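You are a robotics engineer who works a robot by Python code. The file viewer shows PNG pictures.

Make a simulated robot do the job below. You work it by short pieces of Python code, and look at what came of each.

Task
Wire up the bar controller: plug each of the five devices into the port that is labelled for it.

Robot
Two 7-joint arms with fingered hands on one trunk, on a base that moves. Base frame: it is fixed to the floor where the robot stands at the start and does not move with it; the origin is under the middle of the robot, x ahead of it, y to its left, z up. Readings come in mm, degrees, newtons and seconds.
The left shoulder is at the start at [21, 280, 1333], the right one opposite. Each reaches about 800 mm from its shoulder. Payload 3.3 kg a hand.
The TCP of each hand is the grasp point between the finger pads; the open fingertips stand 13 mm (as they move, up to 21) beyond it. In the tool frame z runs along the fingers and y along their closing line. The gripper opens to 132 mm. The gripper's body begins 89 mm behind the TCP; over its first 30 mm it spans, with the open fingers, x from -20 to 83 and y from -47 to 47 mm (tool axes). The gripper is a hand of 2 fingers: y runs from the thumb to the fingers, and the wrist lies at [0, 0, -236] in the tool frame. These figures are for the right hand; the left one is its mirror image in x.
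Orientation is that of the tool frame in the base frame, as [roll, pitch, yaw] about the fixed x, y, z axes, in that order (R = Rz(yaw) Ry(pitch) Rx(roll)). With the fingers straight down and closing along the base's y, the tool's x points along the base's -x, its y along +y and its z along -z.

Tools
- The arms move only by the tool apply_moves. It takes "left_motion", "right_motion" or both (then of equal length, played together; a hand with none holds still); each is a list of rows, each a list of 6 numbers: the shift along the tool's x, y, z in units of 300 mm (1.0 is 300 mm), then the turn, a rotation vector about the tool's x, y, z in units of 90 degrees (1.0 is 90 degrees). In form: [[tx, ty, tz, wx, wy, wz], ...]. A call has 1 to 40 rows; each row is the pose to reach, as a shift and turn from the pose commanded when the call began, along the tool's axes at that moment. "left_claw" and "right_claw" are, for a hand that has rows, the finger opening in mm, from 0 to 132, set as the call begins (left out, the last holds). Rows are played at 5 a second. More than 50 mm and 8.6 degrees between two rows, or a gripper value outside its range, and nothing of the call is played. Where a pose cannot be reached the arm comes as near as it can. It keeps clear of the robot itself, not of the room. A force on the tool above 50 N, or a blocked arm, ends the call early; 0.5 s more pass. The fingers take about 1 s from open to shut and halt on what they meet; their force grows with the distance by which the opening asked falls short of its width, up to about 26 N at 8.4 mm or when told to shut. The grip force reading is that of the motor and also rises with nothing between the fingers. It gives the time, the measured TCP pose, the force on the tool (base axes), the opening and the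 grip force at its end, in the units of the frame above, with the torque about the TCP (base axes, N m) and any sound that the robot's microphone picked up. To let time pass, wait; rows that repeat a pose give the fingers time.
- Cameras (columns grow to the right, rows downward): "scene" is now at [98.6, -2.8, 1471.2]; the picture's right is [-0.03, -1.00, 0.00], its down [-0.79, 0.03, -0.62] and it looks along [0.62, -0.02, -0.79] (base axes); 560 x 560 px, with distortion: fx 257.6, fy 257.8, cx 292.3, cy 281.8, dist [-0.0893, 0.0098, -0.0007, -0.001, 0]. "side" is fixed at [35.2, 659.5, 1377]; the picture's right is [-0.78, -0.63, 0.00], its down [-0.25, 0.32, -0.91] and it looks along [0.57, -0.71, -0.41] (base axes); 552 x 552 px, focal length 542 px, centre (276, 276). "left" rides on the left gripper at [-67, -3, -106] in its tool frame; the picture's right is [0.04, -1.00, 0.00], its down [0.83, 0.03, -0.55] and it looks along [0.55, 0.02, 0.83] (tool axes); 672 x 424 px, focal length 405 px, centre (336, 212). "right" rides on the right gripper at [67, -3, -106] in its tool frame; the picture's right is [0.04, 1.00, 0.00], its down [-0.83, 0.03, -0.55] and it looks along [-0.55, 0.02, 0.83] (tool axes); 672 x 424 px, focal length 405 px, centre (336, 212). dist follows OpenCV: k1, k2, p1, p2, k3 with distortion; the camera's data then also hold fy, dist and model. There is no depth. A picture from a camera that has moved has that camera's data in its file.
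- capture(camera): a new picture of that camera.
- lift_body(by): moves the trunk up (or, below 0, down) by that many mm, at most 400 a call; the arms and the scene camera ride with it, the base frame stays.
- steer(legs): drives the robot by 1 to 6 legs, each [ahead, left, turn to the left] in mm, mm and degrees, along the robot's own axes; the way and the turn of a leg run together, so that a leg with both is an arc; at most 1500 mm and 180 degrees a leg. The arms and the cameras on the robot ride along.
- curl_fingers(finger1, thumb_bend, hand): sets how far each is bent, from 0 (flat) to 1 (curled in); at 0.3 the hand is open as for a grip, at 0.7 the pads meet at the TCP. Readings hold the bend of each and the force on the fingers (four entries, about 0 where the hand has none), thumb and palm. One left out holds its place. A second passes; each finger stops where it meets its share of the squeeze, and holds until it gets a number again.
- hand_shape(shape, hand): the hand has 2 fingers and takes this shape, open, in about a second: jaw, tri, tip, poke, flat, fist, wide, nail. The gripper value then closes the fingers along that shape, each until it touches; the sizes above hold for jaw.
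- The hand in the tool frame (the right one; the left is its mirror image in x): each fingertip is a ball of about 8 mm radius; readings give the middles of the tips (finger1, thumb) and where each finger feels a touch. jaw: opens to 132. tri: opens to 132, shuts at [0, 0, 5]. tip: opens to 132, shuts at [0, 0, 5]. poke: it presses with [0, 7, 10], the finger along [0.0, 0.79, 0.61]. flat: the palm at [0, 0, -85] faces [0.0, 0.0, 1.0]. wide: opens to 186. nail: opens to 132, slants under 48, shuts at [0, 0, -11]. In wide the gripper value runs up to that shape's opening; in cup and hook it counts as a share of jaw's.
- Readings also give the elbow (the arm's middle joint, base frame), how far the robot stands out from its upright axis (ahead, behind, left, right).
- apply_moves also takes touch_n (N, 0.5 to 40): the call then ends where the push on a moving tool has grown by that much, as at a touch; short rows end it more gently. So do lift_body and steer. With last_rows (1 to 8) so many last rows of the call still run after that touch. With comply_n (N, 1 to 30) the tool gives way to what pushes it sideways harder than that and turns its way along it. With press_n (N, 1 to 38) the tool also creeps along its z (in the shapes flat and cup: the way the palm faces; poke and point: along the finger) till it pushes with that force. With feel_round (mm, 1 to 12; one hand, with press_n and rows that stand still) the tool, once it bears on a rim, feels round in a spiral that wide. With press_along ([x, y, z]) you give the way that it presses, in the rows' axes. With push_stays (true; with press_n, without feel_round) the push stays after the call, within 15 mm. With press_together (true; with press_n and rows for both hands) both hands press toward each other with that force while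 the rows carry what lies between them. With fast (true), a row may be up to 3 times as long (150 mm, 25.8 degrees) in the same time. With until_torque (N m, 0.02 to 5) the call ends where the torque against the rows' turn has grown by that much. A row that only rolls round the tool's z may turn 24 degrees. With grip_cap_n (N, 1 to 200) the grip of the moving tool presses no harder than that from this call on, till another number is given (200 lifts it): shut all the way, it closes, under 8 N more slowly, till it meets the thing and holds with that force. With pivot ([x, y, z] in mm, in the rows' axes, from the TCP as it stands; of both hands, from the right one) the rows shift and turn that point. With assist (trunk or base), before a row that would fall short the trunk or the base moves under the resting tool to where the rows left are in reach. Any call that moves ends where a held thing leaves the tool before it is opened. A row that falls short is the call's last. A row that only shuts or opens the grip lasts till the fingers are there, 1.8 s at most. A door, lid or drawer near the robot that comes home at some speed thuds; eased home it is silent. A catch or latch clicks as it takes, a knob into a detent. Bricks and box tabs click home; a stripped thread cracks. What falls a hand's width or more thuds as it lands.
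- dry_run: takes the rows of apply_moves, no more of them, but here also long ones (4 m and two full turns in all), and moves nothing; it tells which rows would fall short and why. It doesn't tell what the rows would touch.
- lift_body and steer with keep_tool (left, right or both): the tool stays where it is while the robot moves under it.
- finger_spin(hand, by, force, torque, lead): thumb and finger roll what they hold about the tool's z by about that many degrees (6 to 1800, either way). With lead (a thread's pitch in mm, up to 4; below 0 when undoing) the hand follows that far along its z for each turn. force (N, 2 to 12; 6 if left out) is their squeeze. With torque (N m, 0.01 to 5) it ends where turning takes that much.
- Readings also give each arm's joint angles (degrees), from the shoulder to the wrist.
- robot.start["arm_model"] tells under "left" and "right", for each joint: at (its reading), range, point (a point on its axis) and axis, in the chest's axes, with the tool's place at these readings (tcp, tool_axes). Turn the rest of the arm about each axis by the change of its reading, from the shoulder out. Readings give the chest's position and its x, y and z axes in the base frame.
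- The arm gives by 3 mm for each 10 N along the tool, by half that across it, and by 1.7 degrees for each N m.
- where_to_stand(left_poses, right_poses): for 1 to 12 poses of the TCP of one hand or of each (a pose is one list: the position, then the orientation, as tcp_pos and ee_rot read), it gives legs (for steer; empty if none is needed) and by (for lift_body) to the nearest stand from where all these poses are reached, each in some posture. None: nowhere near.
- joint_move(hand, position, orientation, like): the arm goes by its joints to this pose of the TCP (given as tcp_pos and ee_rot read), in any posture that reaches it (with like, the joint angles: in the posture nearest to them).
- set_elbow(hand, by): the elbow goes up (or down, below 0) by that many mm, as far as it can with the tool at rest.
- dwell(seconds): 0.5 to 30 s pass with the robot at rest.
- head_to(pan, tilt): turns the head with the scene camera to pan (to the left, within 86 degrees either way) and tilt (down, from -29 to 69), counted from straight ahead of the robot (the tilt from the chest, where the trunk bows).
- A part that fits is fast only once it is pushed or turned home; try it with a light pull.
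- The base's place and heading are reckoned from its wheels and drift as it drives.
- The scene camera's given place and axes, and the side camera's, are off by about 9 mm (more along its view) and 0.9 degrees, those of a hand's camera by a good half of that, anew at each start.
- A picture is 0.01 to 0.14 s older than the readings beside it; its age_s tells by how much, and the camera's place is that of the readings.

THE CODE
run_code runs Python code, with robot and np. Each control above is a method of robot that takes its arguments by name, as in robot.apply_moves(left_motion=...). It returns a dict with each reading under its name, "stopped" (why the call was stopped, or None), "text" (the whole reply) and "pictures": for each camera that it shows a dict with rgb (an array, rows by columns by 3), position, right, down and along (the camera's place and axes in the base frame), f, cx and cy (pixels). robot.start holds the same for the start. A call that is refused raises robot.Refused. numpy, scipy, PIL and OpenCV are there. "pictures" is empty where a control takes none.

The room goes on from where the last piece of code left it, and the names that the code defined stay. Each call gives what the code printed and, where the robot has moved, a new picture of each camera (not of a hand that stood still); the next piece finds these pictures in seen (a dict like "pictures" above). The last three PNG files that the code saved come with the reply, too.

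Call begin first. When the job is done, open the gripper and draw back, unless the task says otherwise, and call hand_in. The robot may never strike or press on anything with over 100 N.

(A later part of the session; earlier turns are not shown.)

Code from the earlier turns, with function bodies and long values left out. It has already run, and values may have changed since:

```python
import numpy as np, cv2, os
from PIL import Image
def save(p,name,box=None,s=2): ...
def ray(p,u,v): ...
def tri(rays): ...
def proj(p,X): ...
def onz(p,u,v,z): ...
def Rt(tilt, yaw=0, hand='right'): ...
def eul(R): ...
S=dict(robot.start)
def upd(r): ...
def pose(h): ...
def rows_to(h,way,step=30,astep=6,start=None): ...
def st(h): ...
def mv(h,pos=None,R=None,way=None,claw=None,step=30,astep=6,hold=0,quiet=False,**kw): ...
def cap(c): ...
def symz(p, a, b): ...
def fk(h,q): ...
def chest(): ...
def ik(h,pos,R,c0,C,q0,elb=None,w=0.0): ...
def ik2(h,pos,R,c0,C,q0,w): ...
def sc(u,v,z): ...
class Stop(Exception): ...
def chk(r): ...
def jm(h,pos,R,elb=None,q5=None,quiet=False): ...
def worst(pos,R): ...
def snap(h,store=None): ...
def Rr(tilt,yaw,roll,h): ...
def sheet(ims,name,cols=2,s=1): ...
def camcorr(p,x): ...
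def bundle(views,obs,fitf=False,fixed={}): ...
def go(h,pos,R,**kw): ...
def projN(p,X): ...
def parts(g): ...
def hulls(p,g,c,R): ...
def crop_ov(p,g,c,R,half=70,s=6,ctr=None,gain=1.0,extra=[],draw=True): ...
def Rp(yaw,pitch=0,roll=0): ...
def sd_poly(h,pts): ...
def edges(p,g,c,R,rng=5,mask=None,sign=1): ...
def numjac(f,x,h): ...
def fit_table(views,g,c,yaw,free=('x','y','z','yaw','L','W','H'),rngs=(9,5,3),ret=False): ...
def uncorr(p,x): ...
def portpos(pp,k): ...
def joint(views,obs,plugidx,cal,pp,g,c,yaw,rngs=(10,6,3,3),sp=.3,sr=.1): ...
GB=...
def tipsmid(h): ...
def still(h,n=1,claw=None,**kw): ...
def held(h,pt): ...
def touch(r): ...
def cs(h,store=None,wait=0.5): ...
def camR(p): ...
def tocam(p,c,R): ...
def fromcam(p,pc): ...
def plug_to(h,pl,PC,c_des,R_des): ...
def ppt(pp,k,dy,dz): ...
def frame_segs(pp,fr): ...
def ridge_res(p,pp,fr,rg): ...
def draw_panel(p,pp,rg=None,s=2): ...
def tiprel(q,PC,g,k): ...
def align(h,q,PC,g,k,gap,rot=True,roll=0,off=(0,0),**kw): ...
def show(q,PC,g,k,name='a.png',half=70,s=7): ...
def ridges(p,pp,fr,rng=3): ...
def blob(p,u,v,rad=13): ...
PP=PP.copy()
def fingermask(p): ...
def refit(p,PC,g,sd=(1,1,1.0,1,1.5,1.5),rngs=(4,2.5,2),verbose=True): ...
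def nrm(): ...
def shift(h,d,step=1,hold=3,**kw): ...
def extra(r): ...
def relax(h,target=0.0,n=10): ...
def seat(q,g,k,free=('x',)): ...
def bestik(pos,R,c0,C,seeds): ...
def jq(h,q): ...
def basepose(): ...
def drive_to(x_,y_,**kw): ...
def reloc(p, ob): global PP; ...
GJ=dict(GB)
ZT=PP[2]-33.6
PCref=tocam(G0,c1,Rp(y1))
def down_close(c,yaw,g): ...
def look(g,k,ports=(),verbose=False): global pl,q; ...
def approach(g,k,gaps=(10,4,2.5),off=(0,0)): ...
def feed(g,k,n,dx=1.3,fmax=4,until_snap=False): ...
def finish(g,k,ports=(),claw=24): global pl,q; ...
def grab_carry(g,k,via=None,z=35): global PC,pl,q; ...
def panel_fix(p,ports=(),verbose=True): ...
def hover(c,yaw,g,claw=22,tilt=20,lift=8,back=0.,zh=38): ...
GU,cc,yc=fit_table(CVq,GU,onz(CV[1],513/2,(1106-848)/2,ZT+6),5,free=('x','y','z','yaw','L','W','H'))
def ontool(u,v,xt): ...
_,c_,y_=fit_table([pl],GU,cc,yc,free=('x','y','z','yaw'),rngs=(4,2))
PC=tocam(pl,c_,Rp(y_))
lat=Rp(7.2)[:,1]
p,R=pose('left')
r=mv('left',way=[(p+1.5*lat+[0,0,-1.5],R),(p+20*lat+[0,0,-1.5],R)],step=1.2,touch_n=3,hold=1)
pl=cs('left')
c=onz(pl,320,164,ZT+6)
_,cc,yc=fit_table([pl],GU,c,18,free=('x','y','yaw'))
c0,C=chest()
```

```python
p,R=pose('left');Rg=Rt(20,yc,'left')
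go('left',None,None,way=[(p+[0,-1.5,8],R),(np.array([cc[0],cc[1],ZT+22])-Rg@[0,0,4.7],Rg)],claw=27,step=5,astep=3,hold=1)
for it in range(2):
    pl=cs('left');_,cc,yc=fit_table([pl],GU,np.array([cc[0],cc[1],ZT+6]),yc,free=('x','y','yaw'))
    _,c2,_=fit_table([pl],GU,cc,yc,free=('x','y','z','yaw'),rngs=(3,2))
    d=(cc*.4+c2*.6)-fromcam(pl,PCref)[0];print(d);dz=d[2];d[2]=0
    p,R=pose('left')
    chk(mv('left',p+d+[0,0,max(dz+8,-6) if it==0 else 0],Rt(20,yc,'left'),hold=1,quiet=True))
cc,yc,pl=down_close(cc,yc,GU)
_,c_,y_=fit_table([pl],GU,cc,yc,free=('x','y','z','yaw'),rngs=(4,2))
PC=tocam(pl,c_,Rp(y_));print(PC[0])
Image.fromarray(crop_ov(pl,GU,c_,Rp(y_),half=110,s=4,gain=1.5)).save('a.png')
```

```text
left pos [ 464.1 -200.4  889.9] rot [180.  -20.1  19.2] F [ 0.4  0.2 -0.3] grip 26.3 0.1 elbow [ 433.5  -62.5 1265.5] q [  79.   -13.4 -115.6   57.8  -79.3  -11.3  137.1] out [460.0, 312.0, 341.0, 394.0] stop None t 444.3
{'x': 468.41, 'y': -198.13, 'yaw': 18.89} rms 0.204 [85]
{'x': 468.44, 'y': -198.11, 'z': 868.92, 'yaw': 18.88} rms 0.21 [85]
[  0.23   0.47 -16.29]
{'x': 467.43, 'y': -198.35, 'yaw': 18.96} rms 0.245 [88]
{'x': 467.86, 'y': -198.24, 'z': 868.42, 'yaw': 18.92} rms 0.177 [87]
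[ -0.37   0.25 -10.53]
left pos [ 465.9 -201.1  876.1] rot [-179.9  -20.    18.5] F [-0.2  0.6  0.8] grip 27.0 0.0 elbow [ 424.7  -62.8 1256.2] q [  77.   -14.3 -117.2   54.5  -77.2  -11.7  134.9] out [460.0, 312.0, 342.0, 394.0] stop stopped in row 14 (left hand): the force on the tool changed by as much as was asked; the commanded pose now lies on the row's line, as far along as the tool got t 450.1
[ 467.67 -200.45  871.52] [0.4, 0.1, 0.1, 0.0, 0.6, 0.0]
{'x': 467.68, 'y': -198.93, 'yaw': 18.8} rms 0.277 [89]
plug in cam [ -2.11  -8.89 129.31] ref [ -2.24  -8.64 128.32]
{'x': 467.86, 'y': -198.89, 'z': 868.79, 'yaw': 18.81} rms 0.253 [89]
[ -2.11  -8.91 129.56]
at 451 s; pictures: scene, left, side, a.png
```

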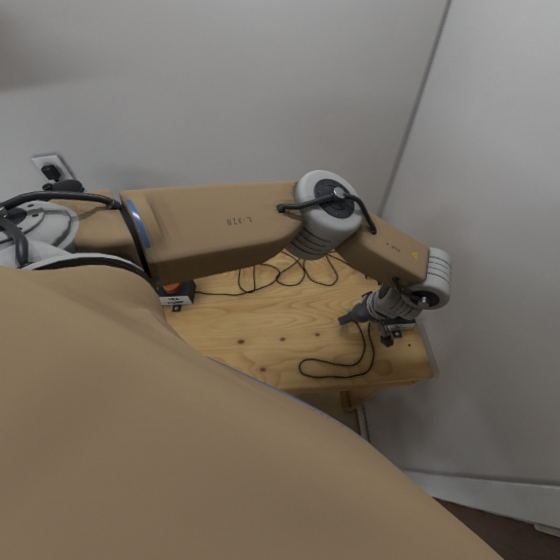

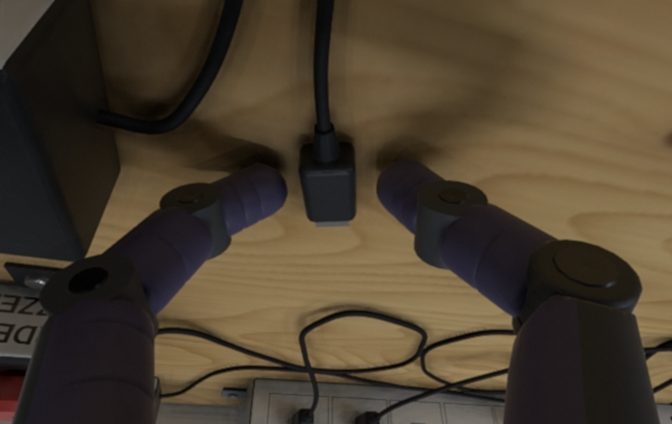

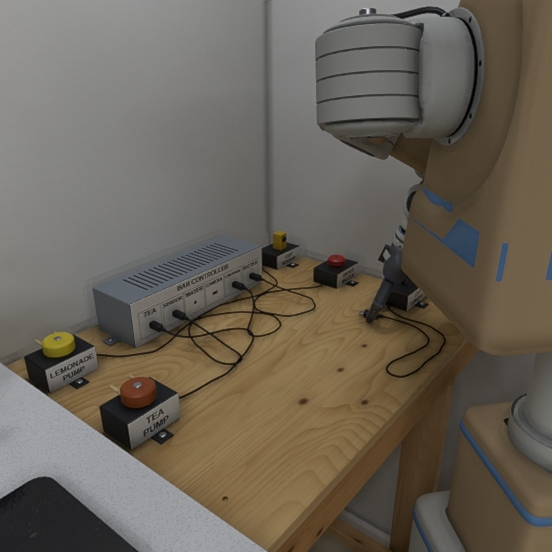

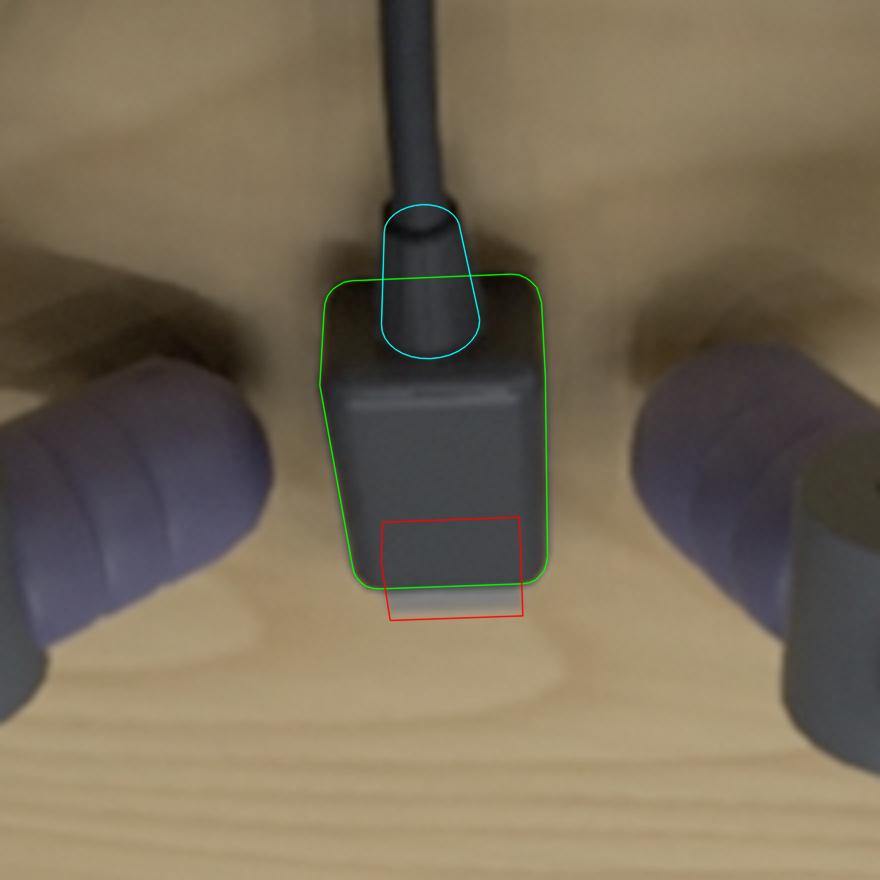

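```python
r=chk(still('left',6,claw=0));print(touch(r),extra(r))
p,R=pose('left')
chk(mv('left',way=[(p+[1,3,12],R),(p+[8,20,45],Rt(20,14,'left'))],step=6,hold=1))
pl=cs('left');PC=refit(pl,PC,GU,sd=(1.5,1,.5,1,1,1.5),rngs=(6,3,2));print(PC[0])
port=portpos(PP,'CAM')
pos,R=plug_to('left',pl,PC,port+[-13.5-8.8-22,0,3],nrm())
r=go('left',None,None,way=[([530,-110,930],Rt(20,15,'left')),([620,-50,930],Rt(20,5,'left')),(pos+[-15,0,16],R),(pos,R)],step=12,hold=1);print(extra(r))
pl=cs('left');q=panel_fix(pl);PC=refit(pl,PC,GU,sd=(1,1,.4,1,1,1.5));print(tiprel(q,PC,GU,'CAM'))
show(q,PC,GU,'CAM',s=5)
```

```text
left pos [ 465.1 -199.5  875.1] rot [-179.9  -20.    18.5] F [0.1 0.3 0.2] grip 14.1 12.2 elbow [ 423.5  -66.4 1253.3] q [  76.9  -14.2 -117.1   54.9  -77.3  -11.9  135.2] out [456.0, 312.0, 342.0, 394.0] stop None t 452.1
['left_touch: [[-0.1, 8.7, 4.1], [-0.4, -7.2, 3.9]]'] []
left pos [ 473.  -178.6  918.2] rot [179.9 -20.2  14.6] F [ 0.3 -0.1  0.1] grip 14.3 11.7 elbow [ 458.7  -51.4 1302.7] q [  87.9   -7.9 -119.8   77.1  -77.    -8.   144.5] out [445.0, 312.0, 338.0, 394.0] stop None t 454.5
refit [ 0.2   0.25 -0.06  0.29 -0.24 -0.13] 50 med 0.21
[ -1.92  -8.67 129.49]
left pos [691.8 -42.5 906.1] rot [179.7 -19.9  -1.1] F [0.6 0.2 0.2] grip 14.3 11.3 elbow [ 583.5  123.8 1311.1] q [  89.6   34.9 -124.8   84.   -55.1  -17.    91.7] out [504.0, 312.0, 505.0, 393.0] stop None t 461.2
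[]
fix [ 1.05 -1.48 -0.  ] inliers 299
refit [-0.01 -0.01 -0.05  0.03 -0.4   0.06] 52 med 0.22
(array([-19.53,  -2.94,   3.16]), array([-0.15, -0.5 , -0.19]))
at 462 s; pictures: scene, left, side, a.png
```

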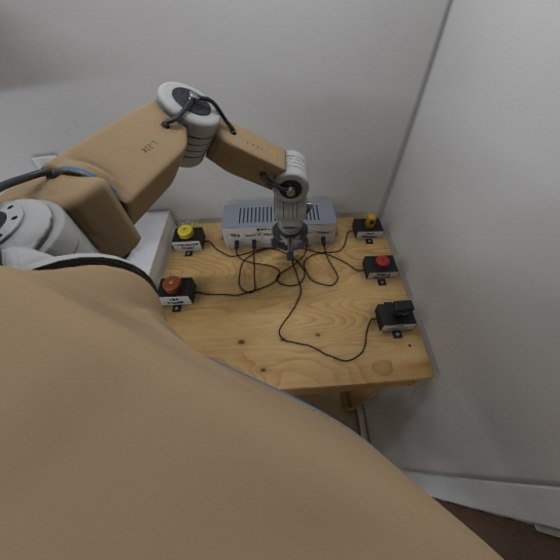

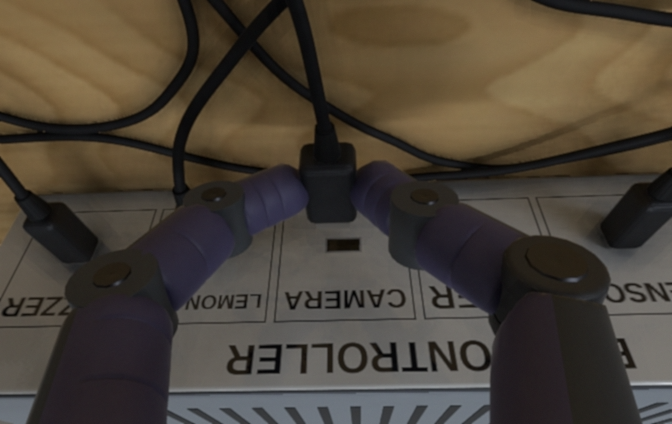

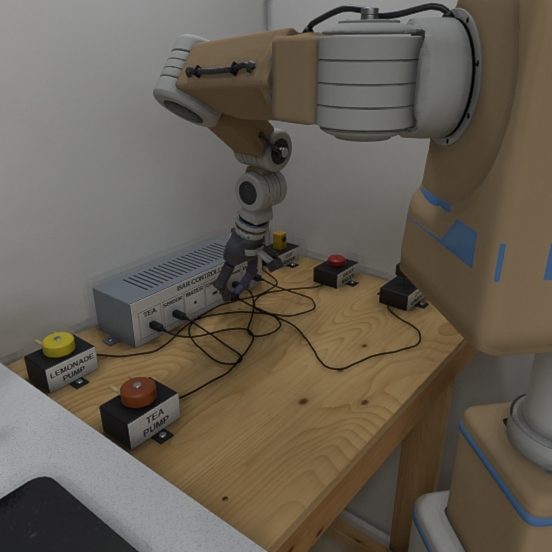

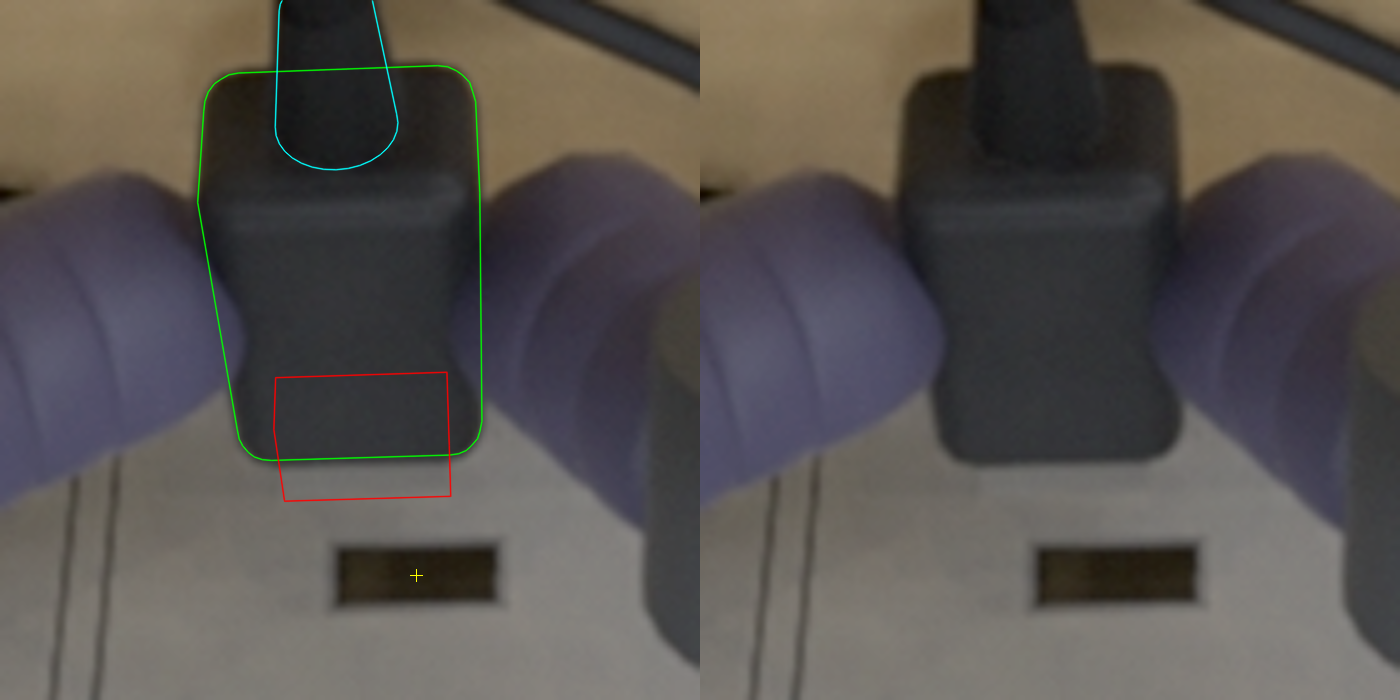

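```python
PC=(PC[0]*128.9/PC[0][2],PC[1])
approach(GU,'CAM',gaps=(7.9,4,2.5),off=(0,0))
PC=refit(pl,PC,GU,sd=(1,1,.2,1,1,1.5));print(tiprel(q,PC,GU,'CAM'))
show(q,PC,GU,'CAM',name='b.png',s=5)
feed(GU,'CAM',5,dx=1.2,fmax=4.5)
show(q,PC,GU,'CAM',s=5)
```

```text
CAM tip [-7.8   0.44 -0.46] [-0.16 -0.49 -0.19] F [ 0.1  0.2 -0.2]
CAM tip [-3.81 -0.6  -0.31] [-0.15 -0.48 -0.19] F [-0.21  0.7   0.2 ]
CAM tip [-2.66 -0.02  0.12] [-0.16 -0.49 -0.19] F [ 0.01 -0.5   0.4 ]
refit [ 0.05 -0.02  0.11  0.06  0.36  0.42] 49 med 0.32
(array([-2.58,  0.18, -0.1 ]), array([-0.1 , -0.13,  0.23]))
CAM tip [-1.51 -0.13  0.23] [-0.1  -0.13  0.22] F [-0.11  0.8   0.5 ]
CAM tip [-0.45  0.06 -0.09] [-0.1  -0.13  0.23] F [-0.   0.2  0.5]
CAM tip [ 0.3  -0.25  0.34] [-0.09 -0.11  0.24] F [-0.9  -0.11 -0.4 ]
CAM tip [ 1.7  -0.18 -0.34] [-0.02  0.09  0.3 ] F [-3.31  0.66  0.3 ]
CAM tip [ 2.23 -0.11 -0.33] [-0.    0.1   0.27] F [-2.31  0.87 -0.4 ]
at 473 s; pictures: scene, left, side, b.png, a.png
```

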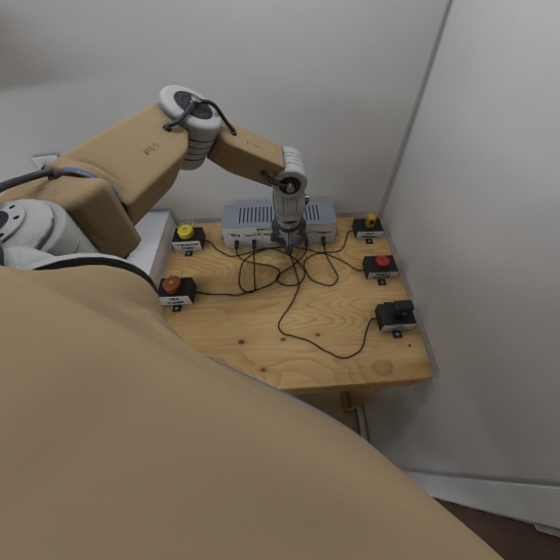

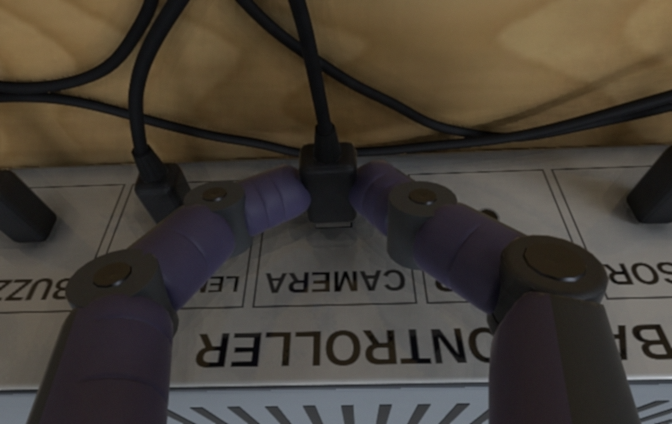

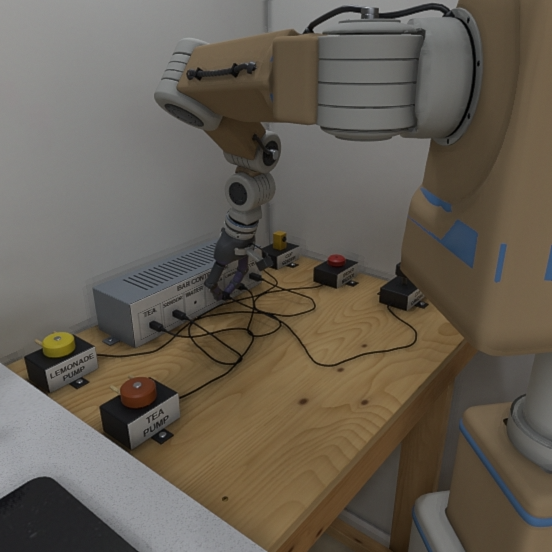

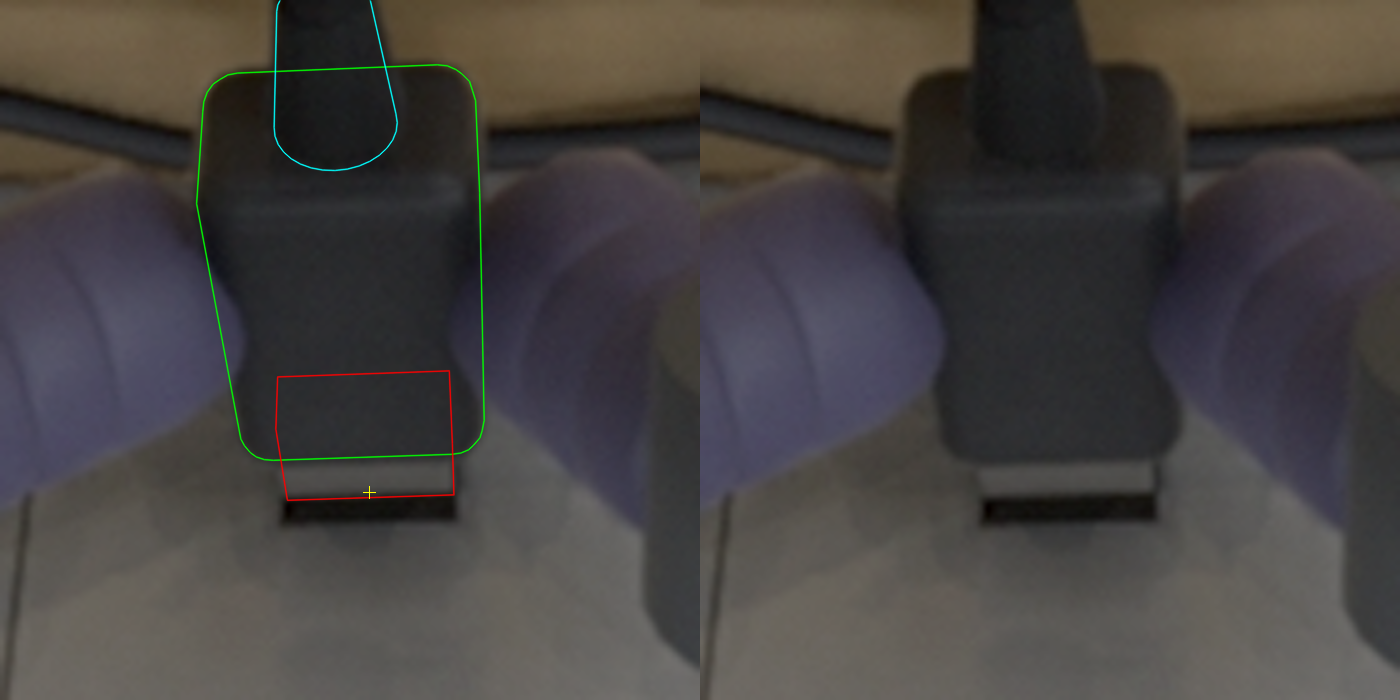

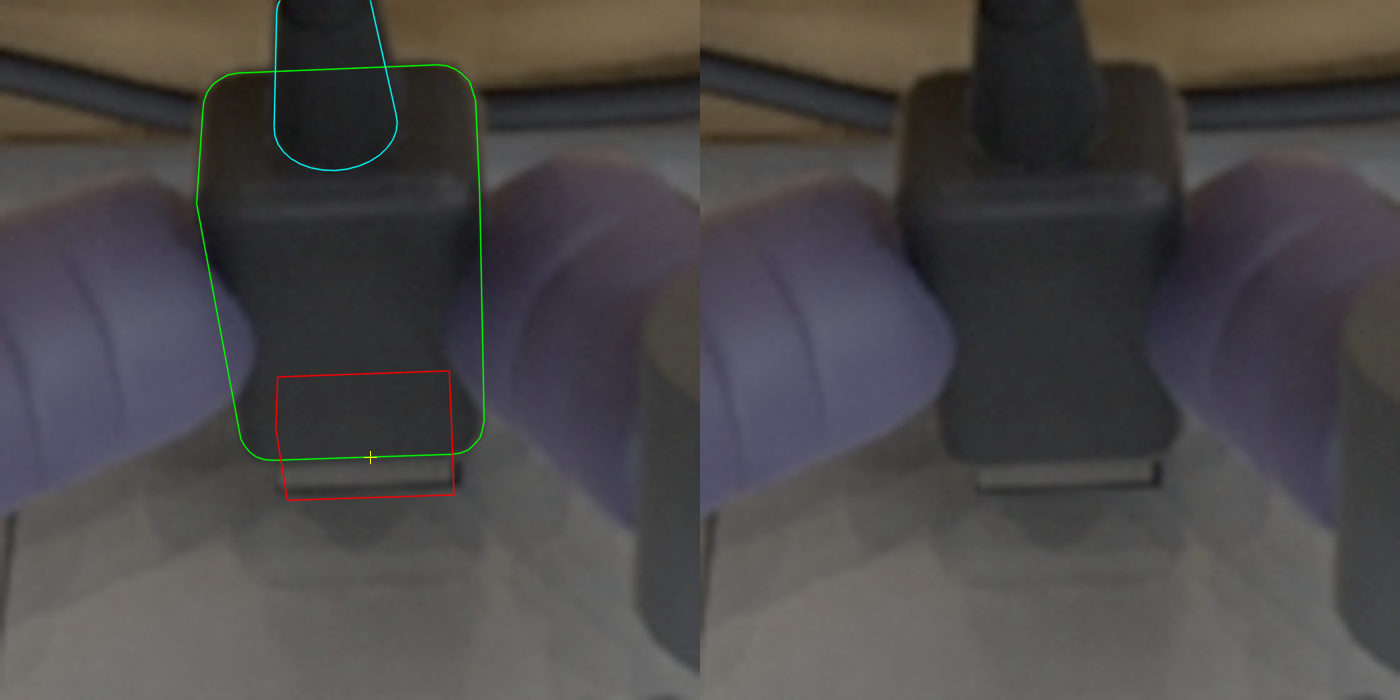

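```python
shift('left',[0,.2,.2],hold=1)
feed(GU,'CAM',12,dx=1.2,fmax=17,until_snap=True)
show(q,PC,GU,'CAM',s=5)
```

```text
CAM tip [2.61 0.07 0.09] [-0.02  0.17  0.16] F [-5.09 -0.46  0.8 ]
CAM tip [3.05 0.11 0.58] [0.01 0.24 0.12] F [-7.5  -0.29  0.7 ]
CAM tip [3.89 0.21 0.26] [0.03 0.24 0.13] F [-7.52  1.61  0.1 ]
CAM tip [4.63 0.22 0.31] [0.03 0.27 0.13] F [-9.31  0.89  1.4 ]
CAM tip [5.37 0.25 0.32] [0.02 0.31 0.13] F [-10.61   0.87   0.8 ]
CAM tip [5.62 0.26 0.4 ] [0.03 0.34 0.12] F [-11.61   0.56   1.6 ]
CAM tip [6.11 0.25 0.49] [0.04 0.4  0.1 ] F [-12.51   0.85   2.2 ]
CAM tip [8.86 0.22 0.6 ] [0.05 0.36 0.12] F [-8.5 -0.1  0.4]
    ['heard: snap']
at 487 s; pictures: scene, left, side, a.png
```

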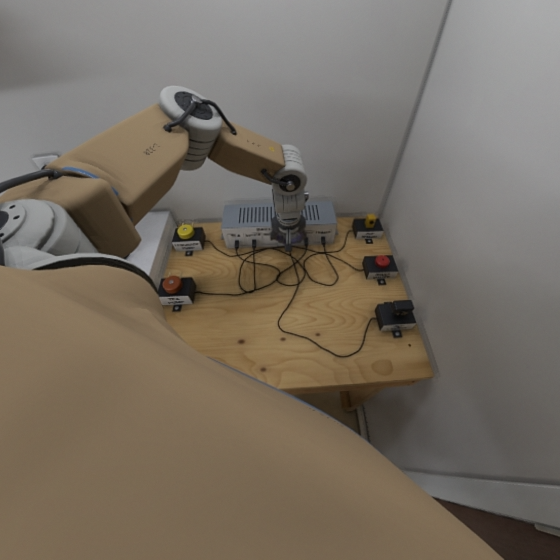

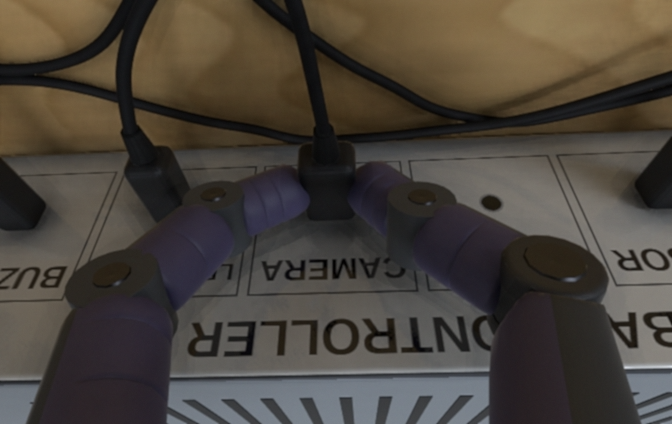

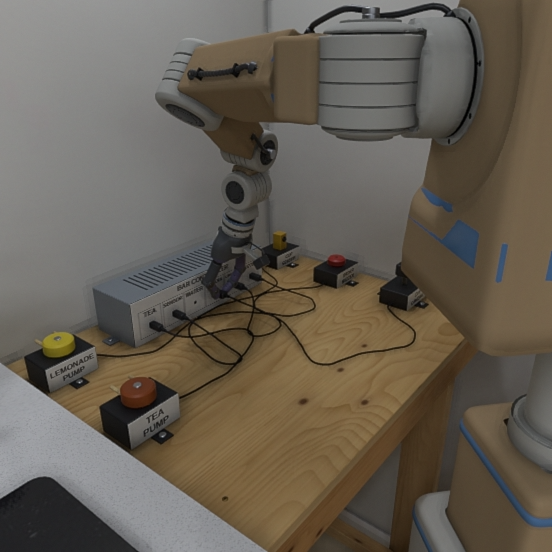

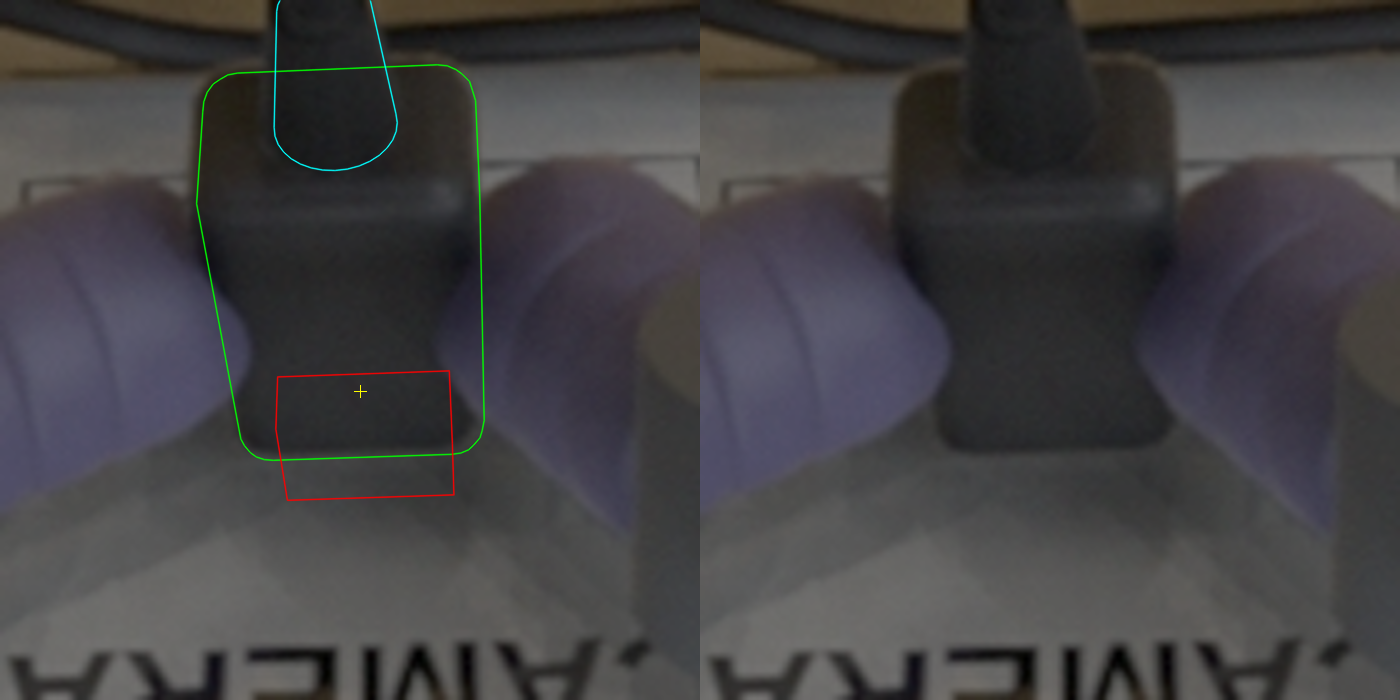

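```python
shift('left',[0,0,-.4],hold=1)
feed(GU,'CAM',3,dx=1.1,fmax=12.5)
finish(GU,'CAM',claw=26)
```

```text
CAM tip [9.5  0.19 0.56] [0.06 0.41 0.09] F [-9.1   0.19 -0.2 ]
CAM tip [9.64 0.26 0.15] [0.06 0.42 0.07] F [-11.39  -0.64   0.9 ]
CAM tip [ 9.84  0.3  -0.18] [0.07 0.46 0.03] F [-12.39  -0.65   1.5 ]
CAM tip [10.02  0.33 -0.03] [ 0.1   0.55 -0.  ] F [-14.7   -0.07  -0.9 ]
  F [-15.    -0.48  -0.9 ][]  F [-11.2    0.07   0.1 ][]  F [-7.69 -1.19 -1.1 ][]  F [-5.5   0.33 -1.  ][]  F [-2.21  0.97 -0.2 ][]  F [-2.21  0.57  0.2 ][]  F [ 1.41 -0.78  0.5 ]
left pos [718.8 -39.9 902.3] rot [179.7 -19.7  -1. ] F [-0.5 -0.7 -0.1] grip 25.8 0.1 elbow [ 579.7  125.9 1305. ] q [  88.3   34.9 -124.5   76.3  -52.9  -13.4   85.3] out [524.0, 312.0, 504.0, 393.0] stop None t 504.9
[]
fix [ 1.43 -0.03 -0.31] inliers 412
{'x': 722.57, 'y': -41.49} rms 0.346 [68]
CAM gap of body to panel [0.98 0.07 0.  ]
at 507 s; pictures: scene, left, side, a.png
```

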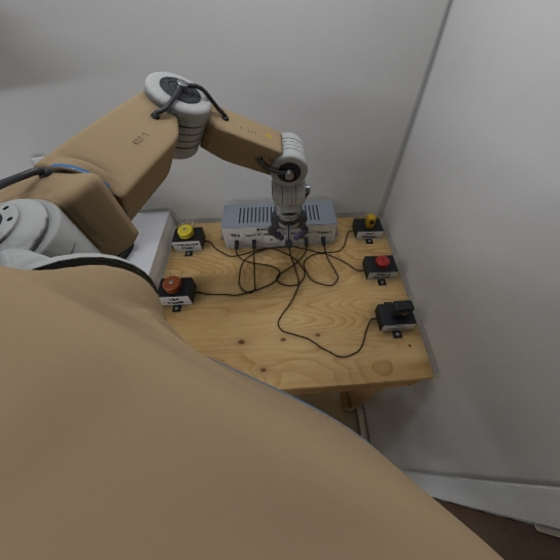

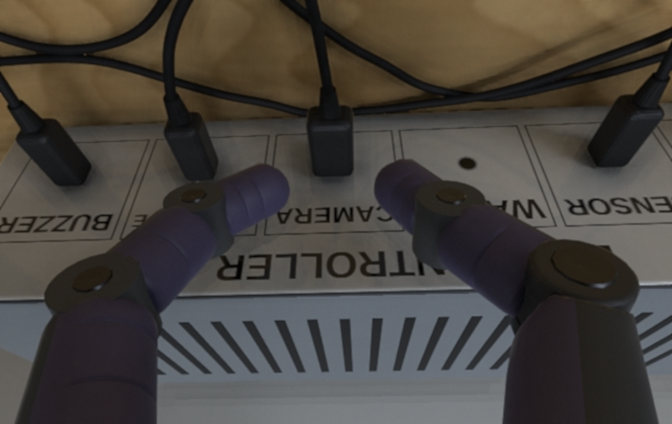

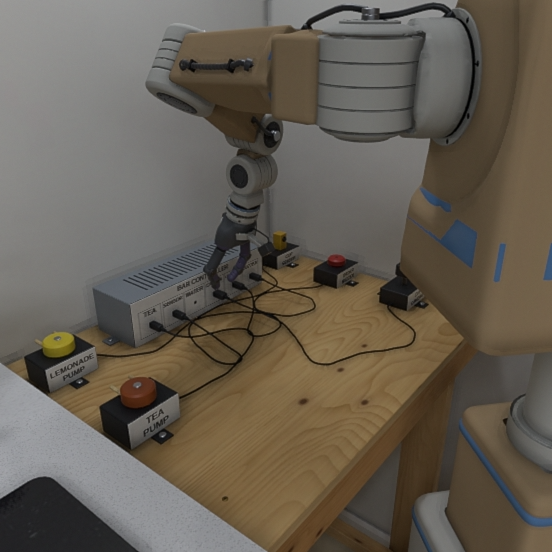

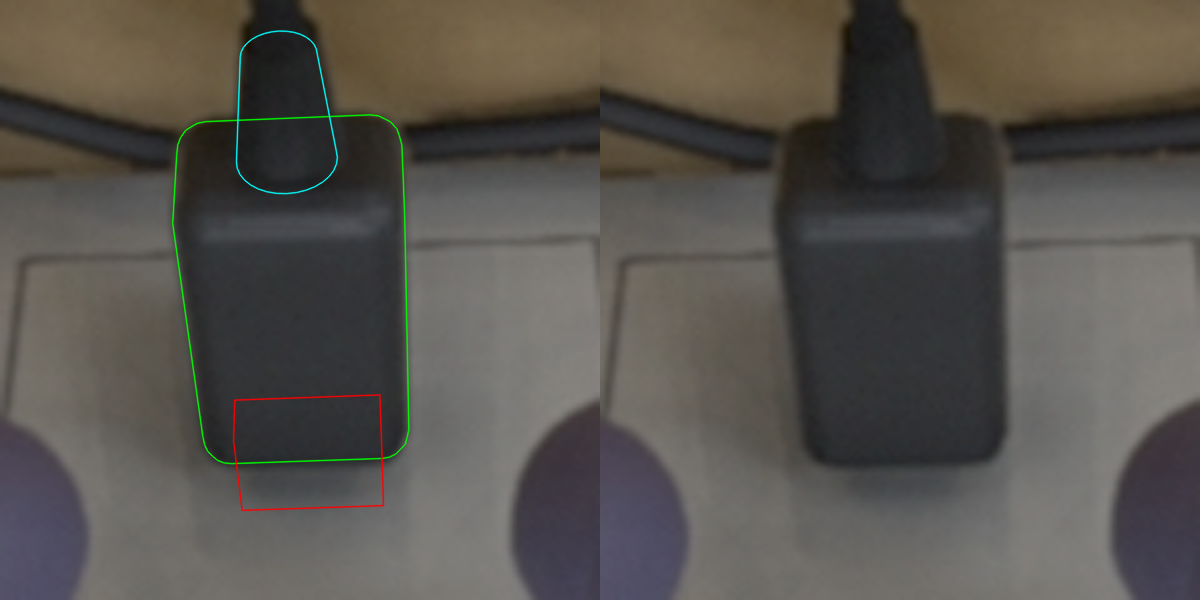

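```python
FV=[q]
p,R=pose('left')
go('left',None,None,way=[(p+[-15,0,15],R),([690,-60,935],Rt(22,-45,'left'))],claw=90,hold=1);p_=cs('left');FV.append(panel_fix(p_))
go('left',[690,70,940],Rt(20,-35,'left'),hold=1);p_=cs('left');FV.append(panel_fix(p_))
go('left',[690,40,945],Rt(8,-5,'left'),hold=1);p_=cs('left');FV.append(panel_fix(p_))
go('left',[695,-70,945],Rt(8,-5,'left'),hold=1);p_=cs('left');FV.append(panel_fix(p_))
sheet([p['rgb'] for p in FV[1:]],'a.png',2)
```

```text
left pos [691.3 -58.3 934.9] rot [-180.   -22.   -45.1] F [-3.   1.3 -0.9] grip 86.4 0.0 elbow [ 583.8  193.3 1320.6] q [  91.5   49.3 -120.5   93.1  -43.4  -14.9   38.7] out [493.0, 312.0, 560.0, 393.0] stop None t 509.1
fix [-1.52 -1.23 -1.02] inliers 384
left pos [689.6  68.9 938.7] rot [179.9 -19.7 -35. ] F [-0.4 -0.3 -0.1] grip 91.0 0.1 elbow [ 564.5  300.9 1325.2] q [  94.2   70.7 -121.7  105.6  -47.   -18.5   37.5] out [411.0, 312.0, 617.0, 393.0] stop None t 511.2
fix [ 0.89 -0.25  0.79] inliers 410
left pos [690.1  38.3 945.2] rot [179.7  -8.2  -4.9] F [-0.3 -0.2  1.2] grip 91.0 0.0 elbow [ 587.4  216.6 1326.2] q [  92.9   54.  -115.1   89.9  -64.5   -6.3   73.6] out [461.0, 312.0, 573.0, 393.0] stop None t 513.3
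fix [ 0.53  1.51 -0.46] inliers 356
left pos [693.1 -69.5 943.6] rot [-179.6   -7.9   -5.1] F [ 0.1 -0.5  0.3] grip 91.0 0.0 elbow [ 574.8  103.8 1316.1] q [  89.6   32.  -112.8   66.7  -66.5    0.6   74.2] out [537.0, 312.0, 486.0, 393.0] stop None t 515.2
fix [0.68 0.64 1.06] inliers 386
at 516 s; pictures: scene, left, side, a.png
```

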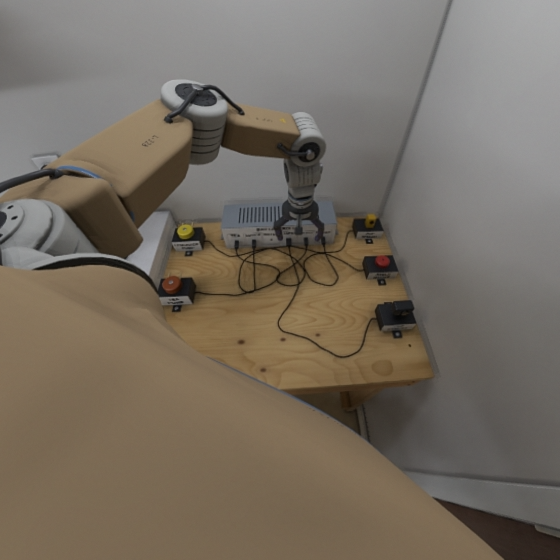

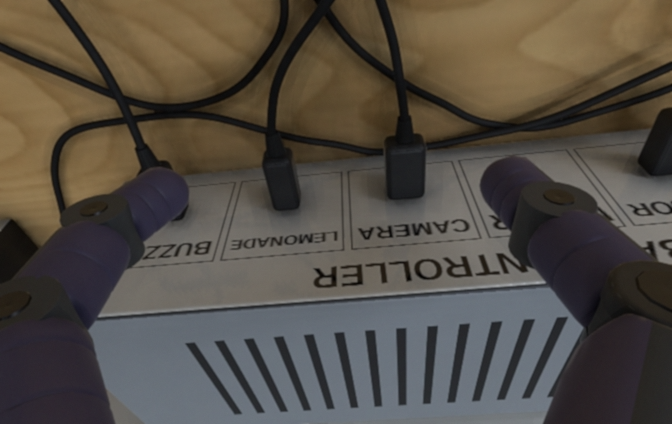

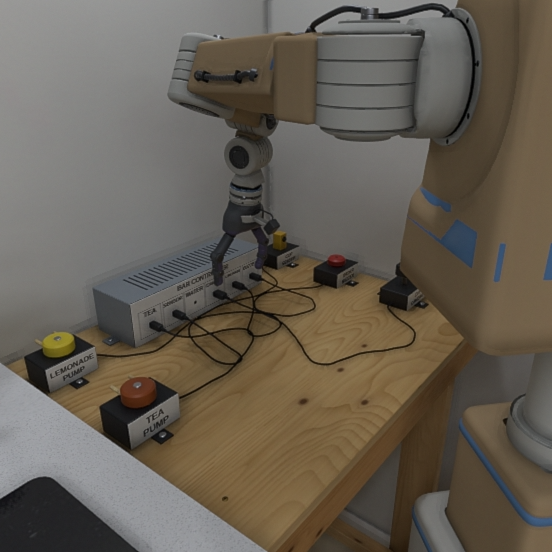

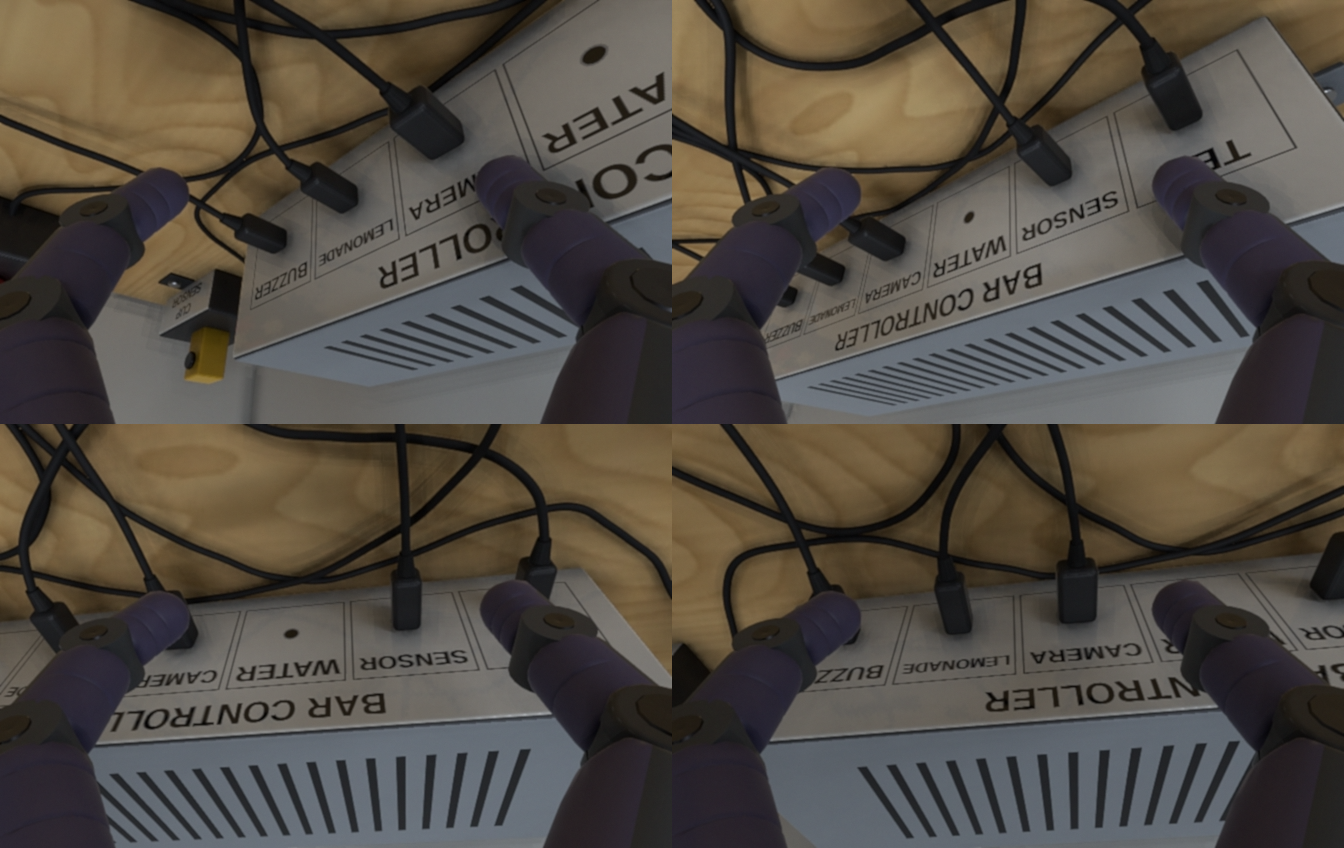

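```python
ims=[]
for k,g,idx in [('TEA',GB,[2]),('SEN',GJ,[0,2,3]),('CAM',GU,[0,1,2,4]),('LEM',GB,[1,4]),('BUZ',GJ,[0,1])]:
    c=portpos(PP,k)-nrm()[:,0]*g['L']/2
    vs_=[FV[i] for i in idx]
    g2,c2,y2=fit_table(vs_,g,c,np.degrees(PP[3]),free=('x','y','z') if len(idx)>1 else('x','z'),rngs=(4,3,2))
    print('  ',k,'gap, side, droop',(nrm().T@(c-c2)).round(2))
    ims.append(crop_ov(FV[idx[-1] if k!='CAM' else 1],g,c2,nrm(),half=55,s=4,gain=1.5))
g2,c2,y2=fit_table([FV[i] for i in(0,1,2,4)],GU,portpos(PP,'CAM')-nrm()[:,0]*14,np.degrees(PP[3]),free=('x','y','z','L','W','H','pitch','yaw'),rngs=(4,3,2))
print('CAM front gap',(nrm().T@(portpos(PP,'CAM')-c2))[0]-g2['L']/2)
ims.append(crop_ov(FV[1],GU,c2,nrm(),half=55,s=4,gain=1.6,draw=False))
sheet(ims,'a.png',3)
```

```text
{'x': 725.17, 'z': 896.44} rms 0.291 [79]
   TEA gap, side, droop [0.31 0.   0.12]
{'x': 724.42, 'y': 67.48, 'z': 896.49} rms 0.343 [89, 67, 66]
   SEN gap, side, droop [ 0.41 -0.07  0.07]
{'x': 723.14, 'y': -41.54, 'z': 896.07} rms 0.473 [69, 70, 51, 60]
   CAM gap, side, droop [0.4  0.11 0.49]
{'x': 722.4, 'y': -95.41, 'z': 896.45} rms 0.441 [61, 58]
   LEM gap, side, droop [ 0.49 -0.44  0.11]
{'x': 722.03, 'y': -150.21, 'z': 896.45} rms 0.298 [85, 54]
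   BUZ gap, side, droop [ 0.21 -0.06  0.11]
{'x': 723.04, 'y': -41.47, 'z': 896.21, 'L': 26.97, 'W': 16.15, 'H': 12.04, 'pitch': -1.31, 'yaw': -0.81} rms 0.396 [75, 71, 51, 66]
CAM front gap 0.5177724768779317
at 516 s; pictures: a.png
```

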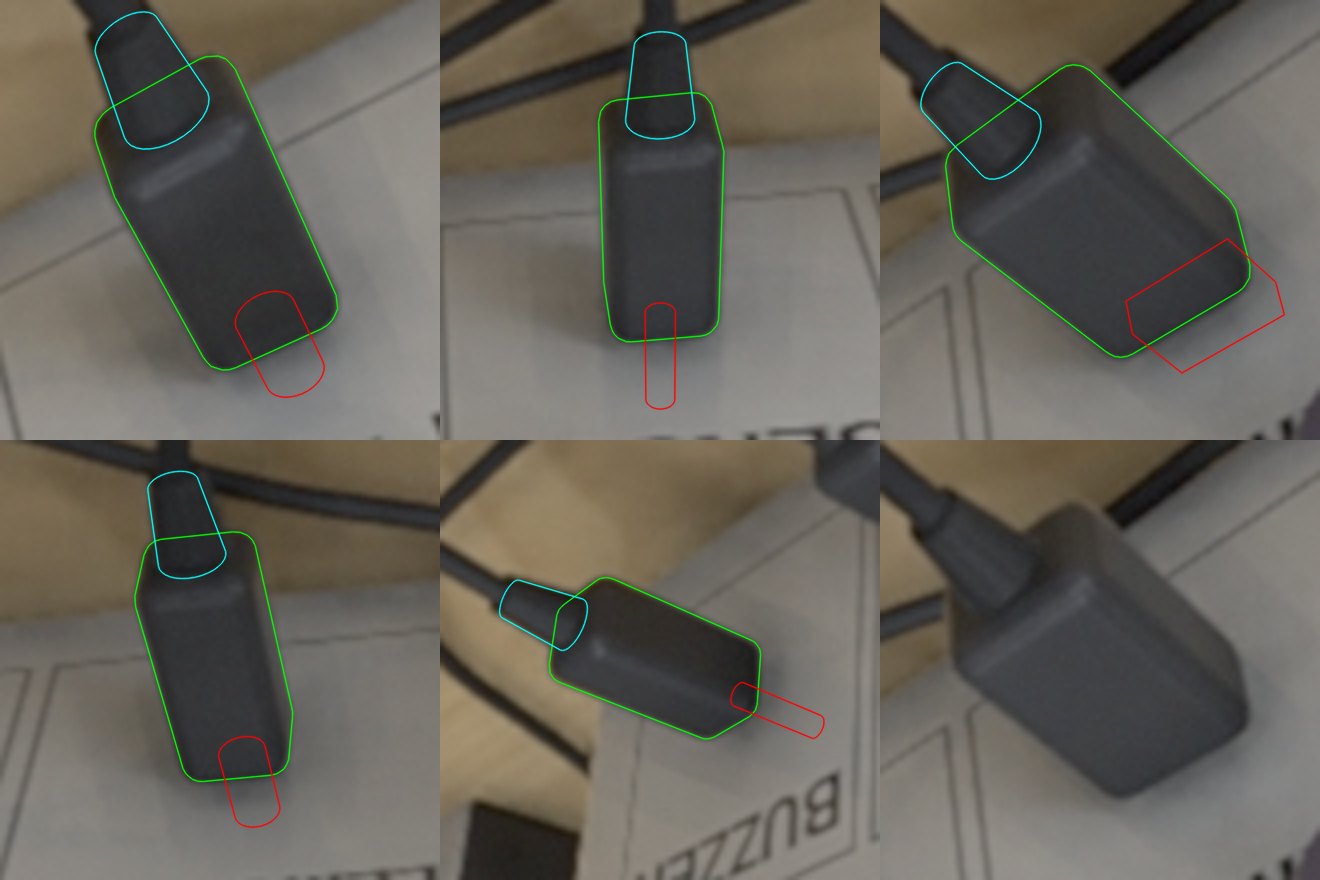

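```python
p,R=pose('left')
go('left',None,None,way=[(p+[-30,0,40],R),([560,-25,1030],Rt(20,-8,'left'))],hold=1)
chk(still('left',5,claw=132));chk(still('right',5,claw=132))
r=upd(robot.dwell(seconds=5));print(extra(r))
pl=cs('left');save(pl['rgb'][::-1,::-1],'a.png',None,2)
save(cap('side'),'b.png',(0,200,500,500),3)
```

```text
left pos [ 561.9  -25.9 1031.2] rot [-180.   -19.8   -8.1] F [1.1 0.  0.2] grip 91.0 0.0 elbow [ 569.5  126.3 1410.6] q [ 112.6   33.6 -123.2  129.9  -74.7  -14.2  127.3] out [406.0, 312.0, 493.0, 393.0] stop None t 517.7
left pos [ 561.6  -25.8 1031.4] rot [-180.   -19.8   -8.1] F [-0.8  0.5  0. ] grip 132.0 0.1 elbow [ 569.5  126.3 1410.6] q [ 112.6   33.7 -123.2  129.9  -74.7  -14.2  127.2] out [418.0, 312.0, 493.0, 393.0] stop None t 519.4
right pos [-196.9 -193.2  556.8] rot [-175.6   -4.7  128.6] F [0.  0.1 0.2] grip 132.2 0.1 elbow [-186.5 -166.8 1059.5] q [-28.    5.3  -3.2  40.7   0.1 -17.6 -76.4] out [418.0, 312.0, 493.0, 418.0] stop None t 521.4
[]
at 527 s; pictures: scene, right, left, side, a.png, b.png
```

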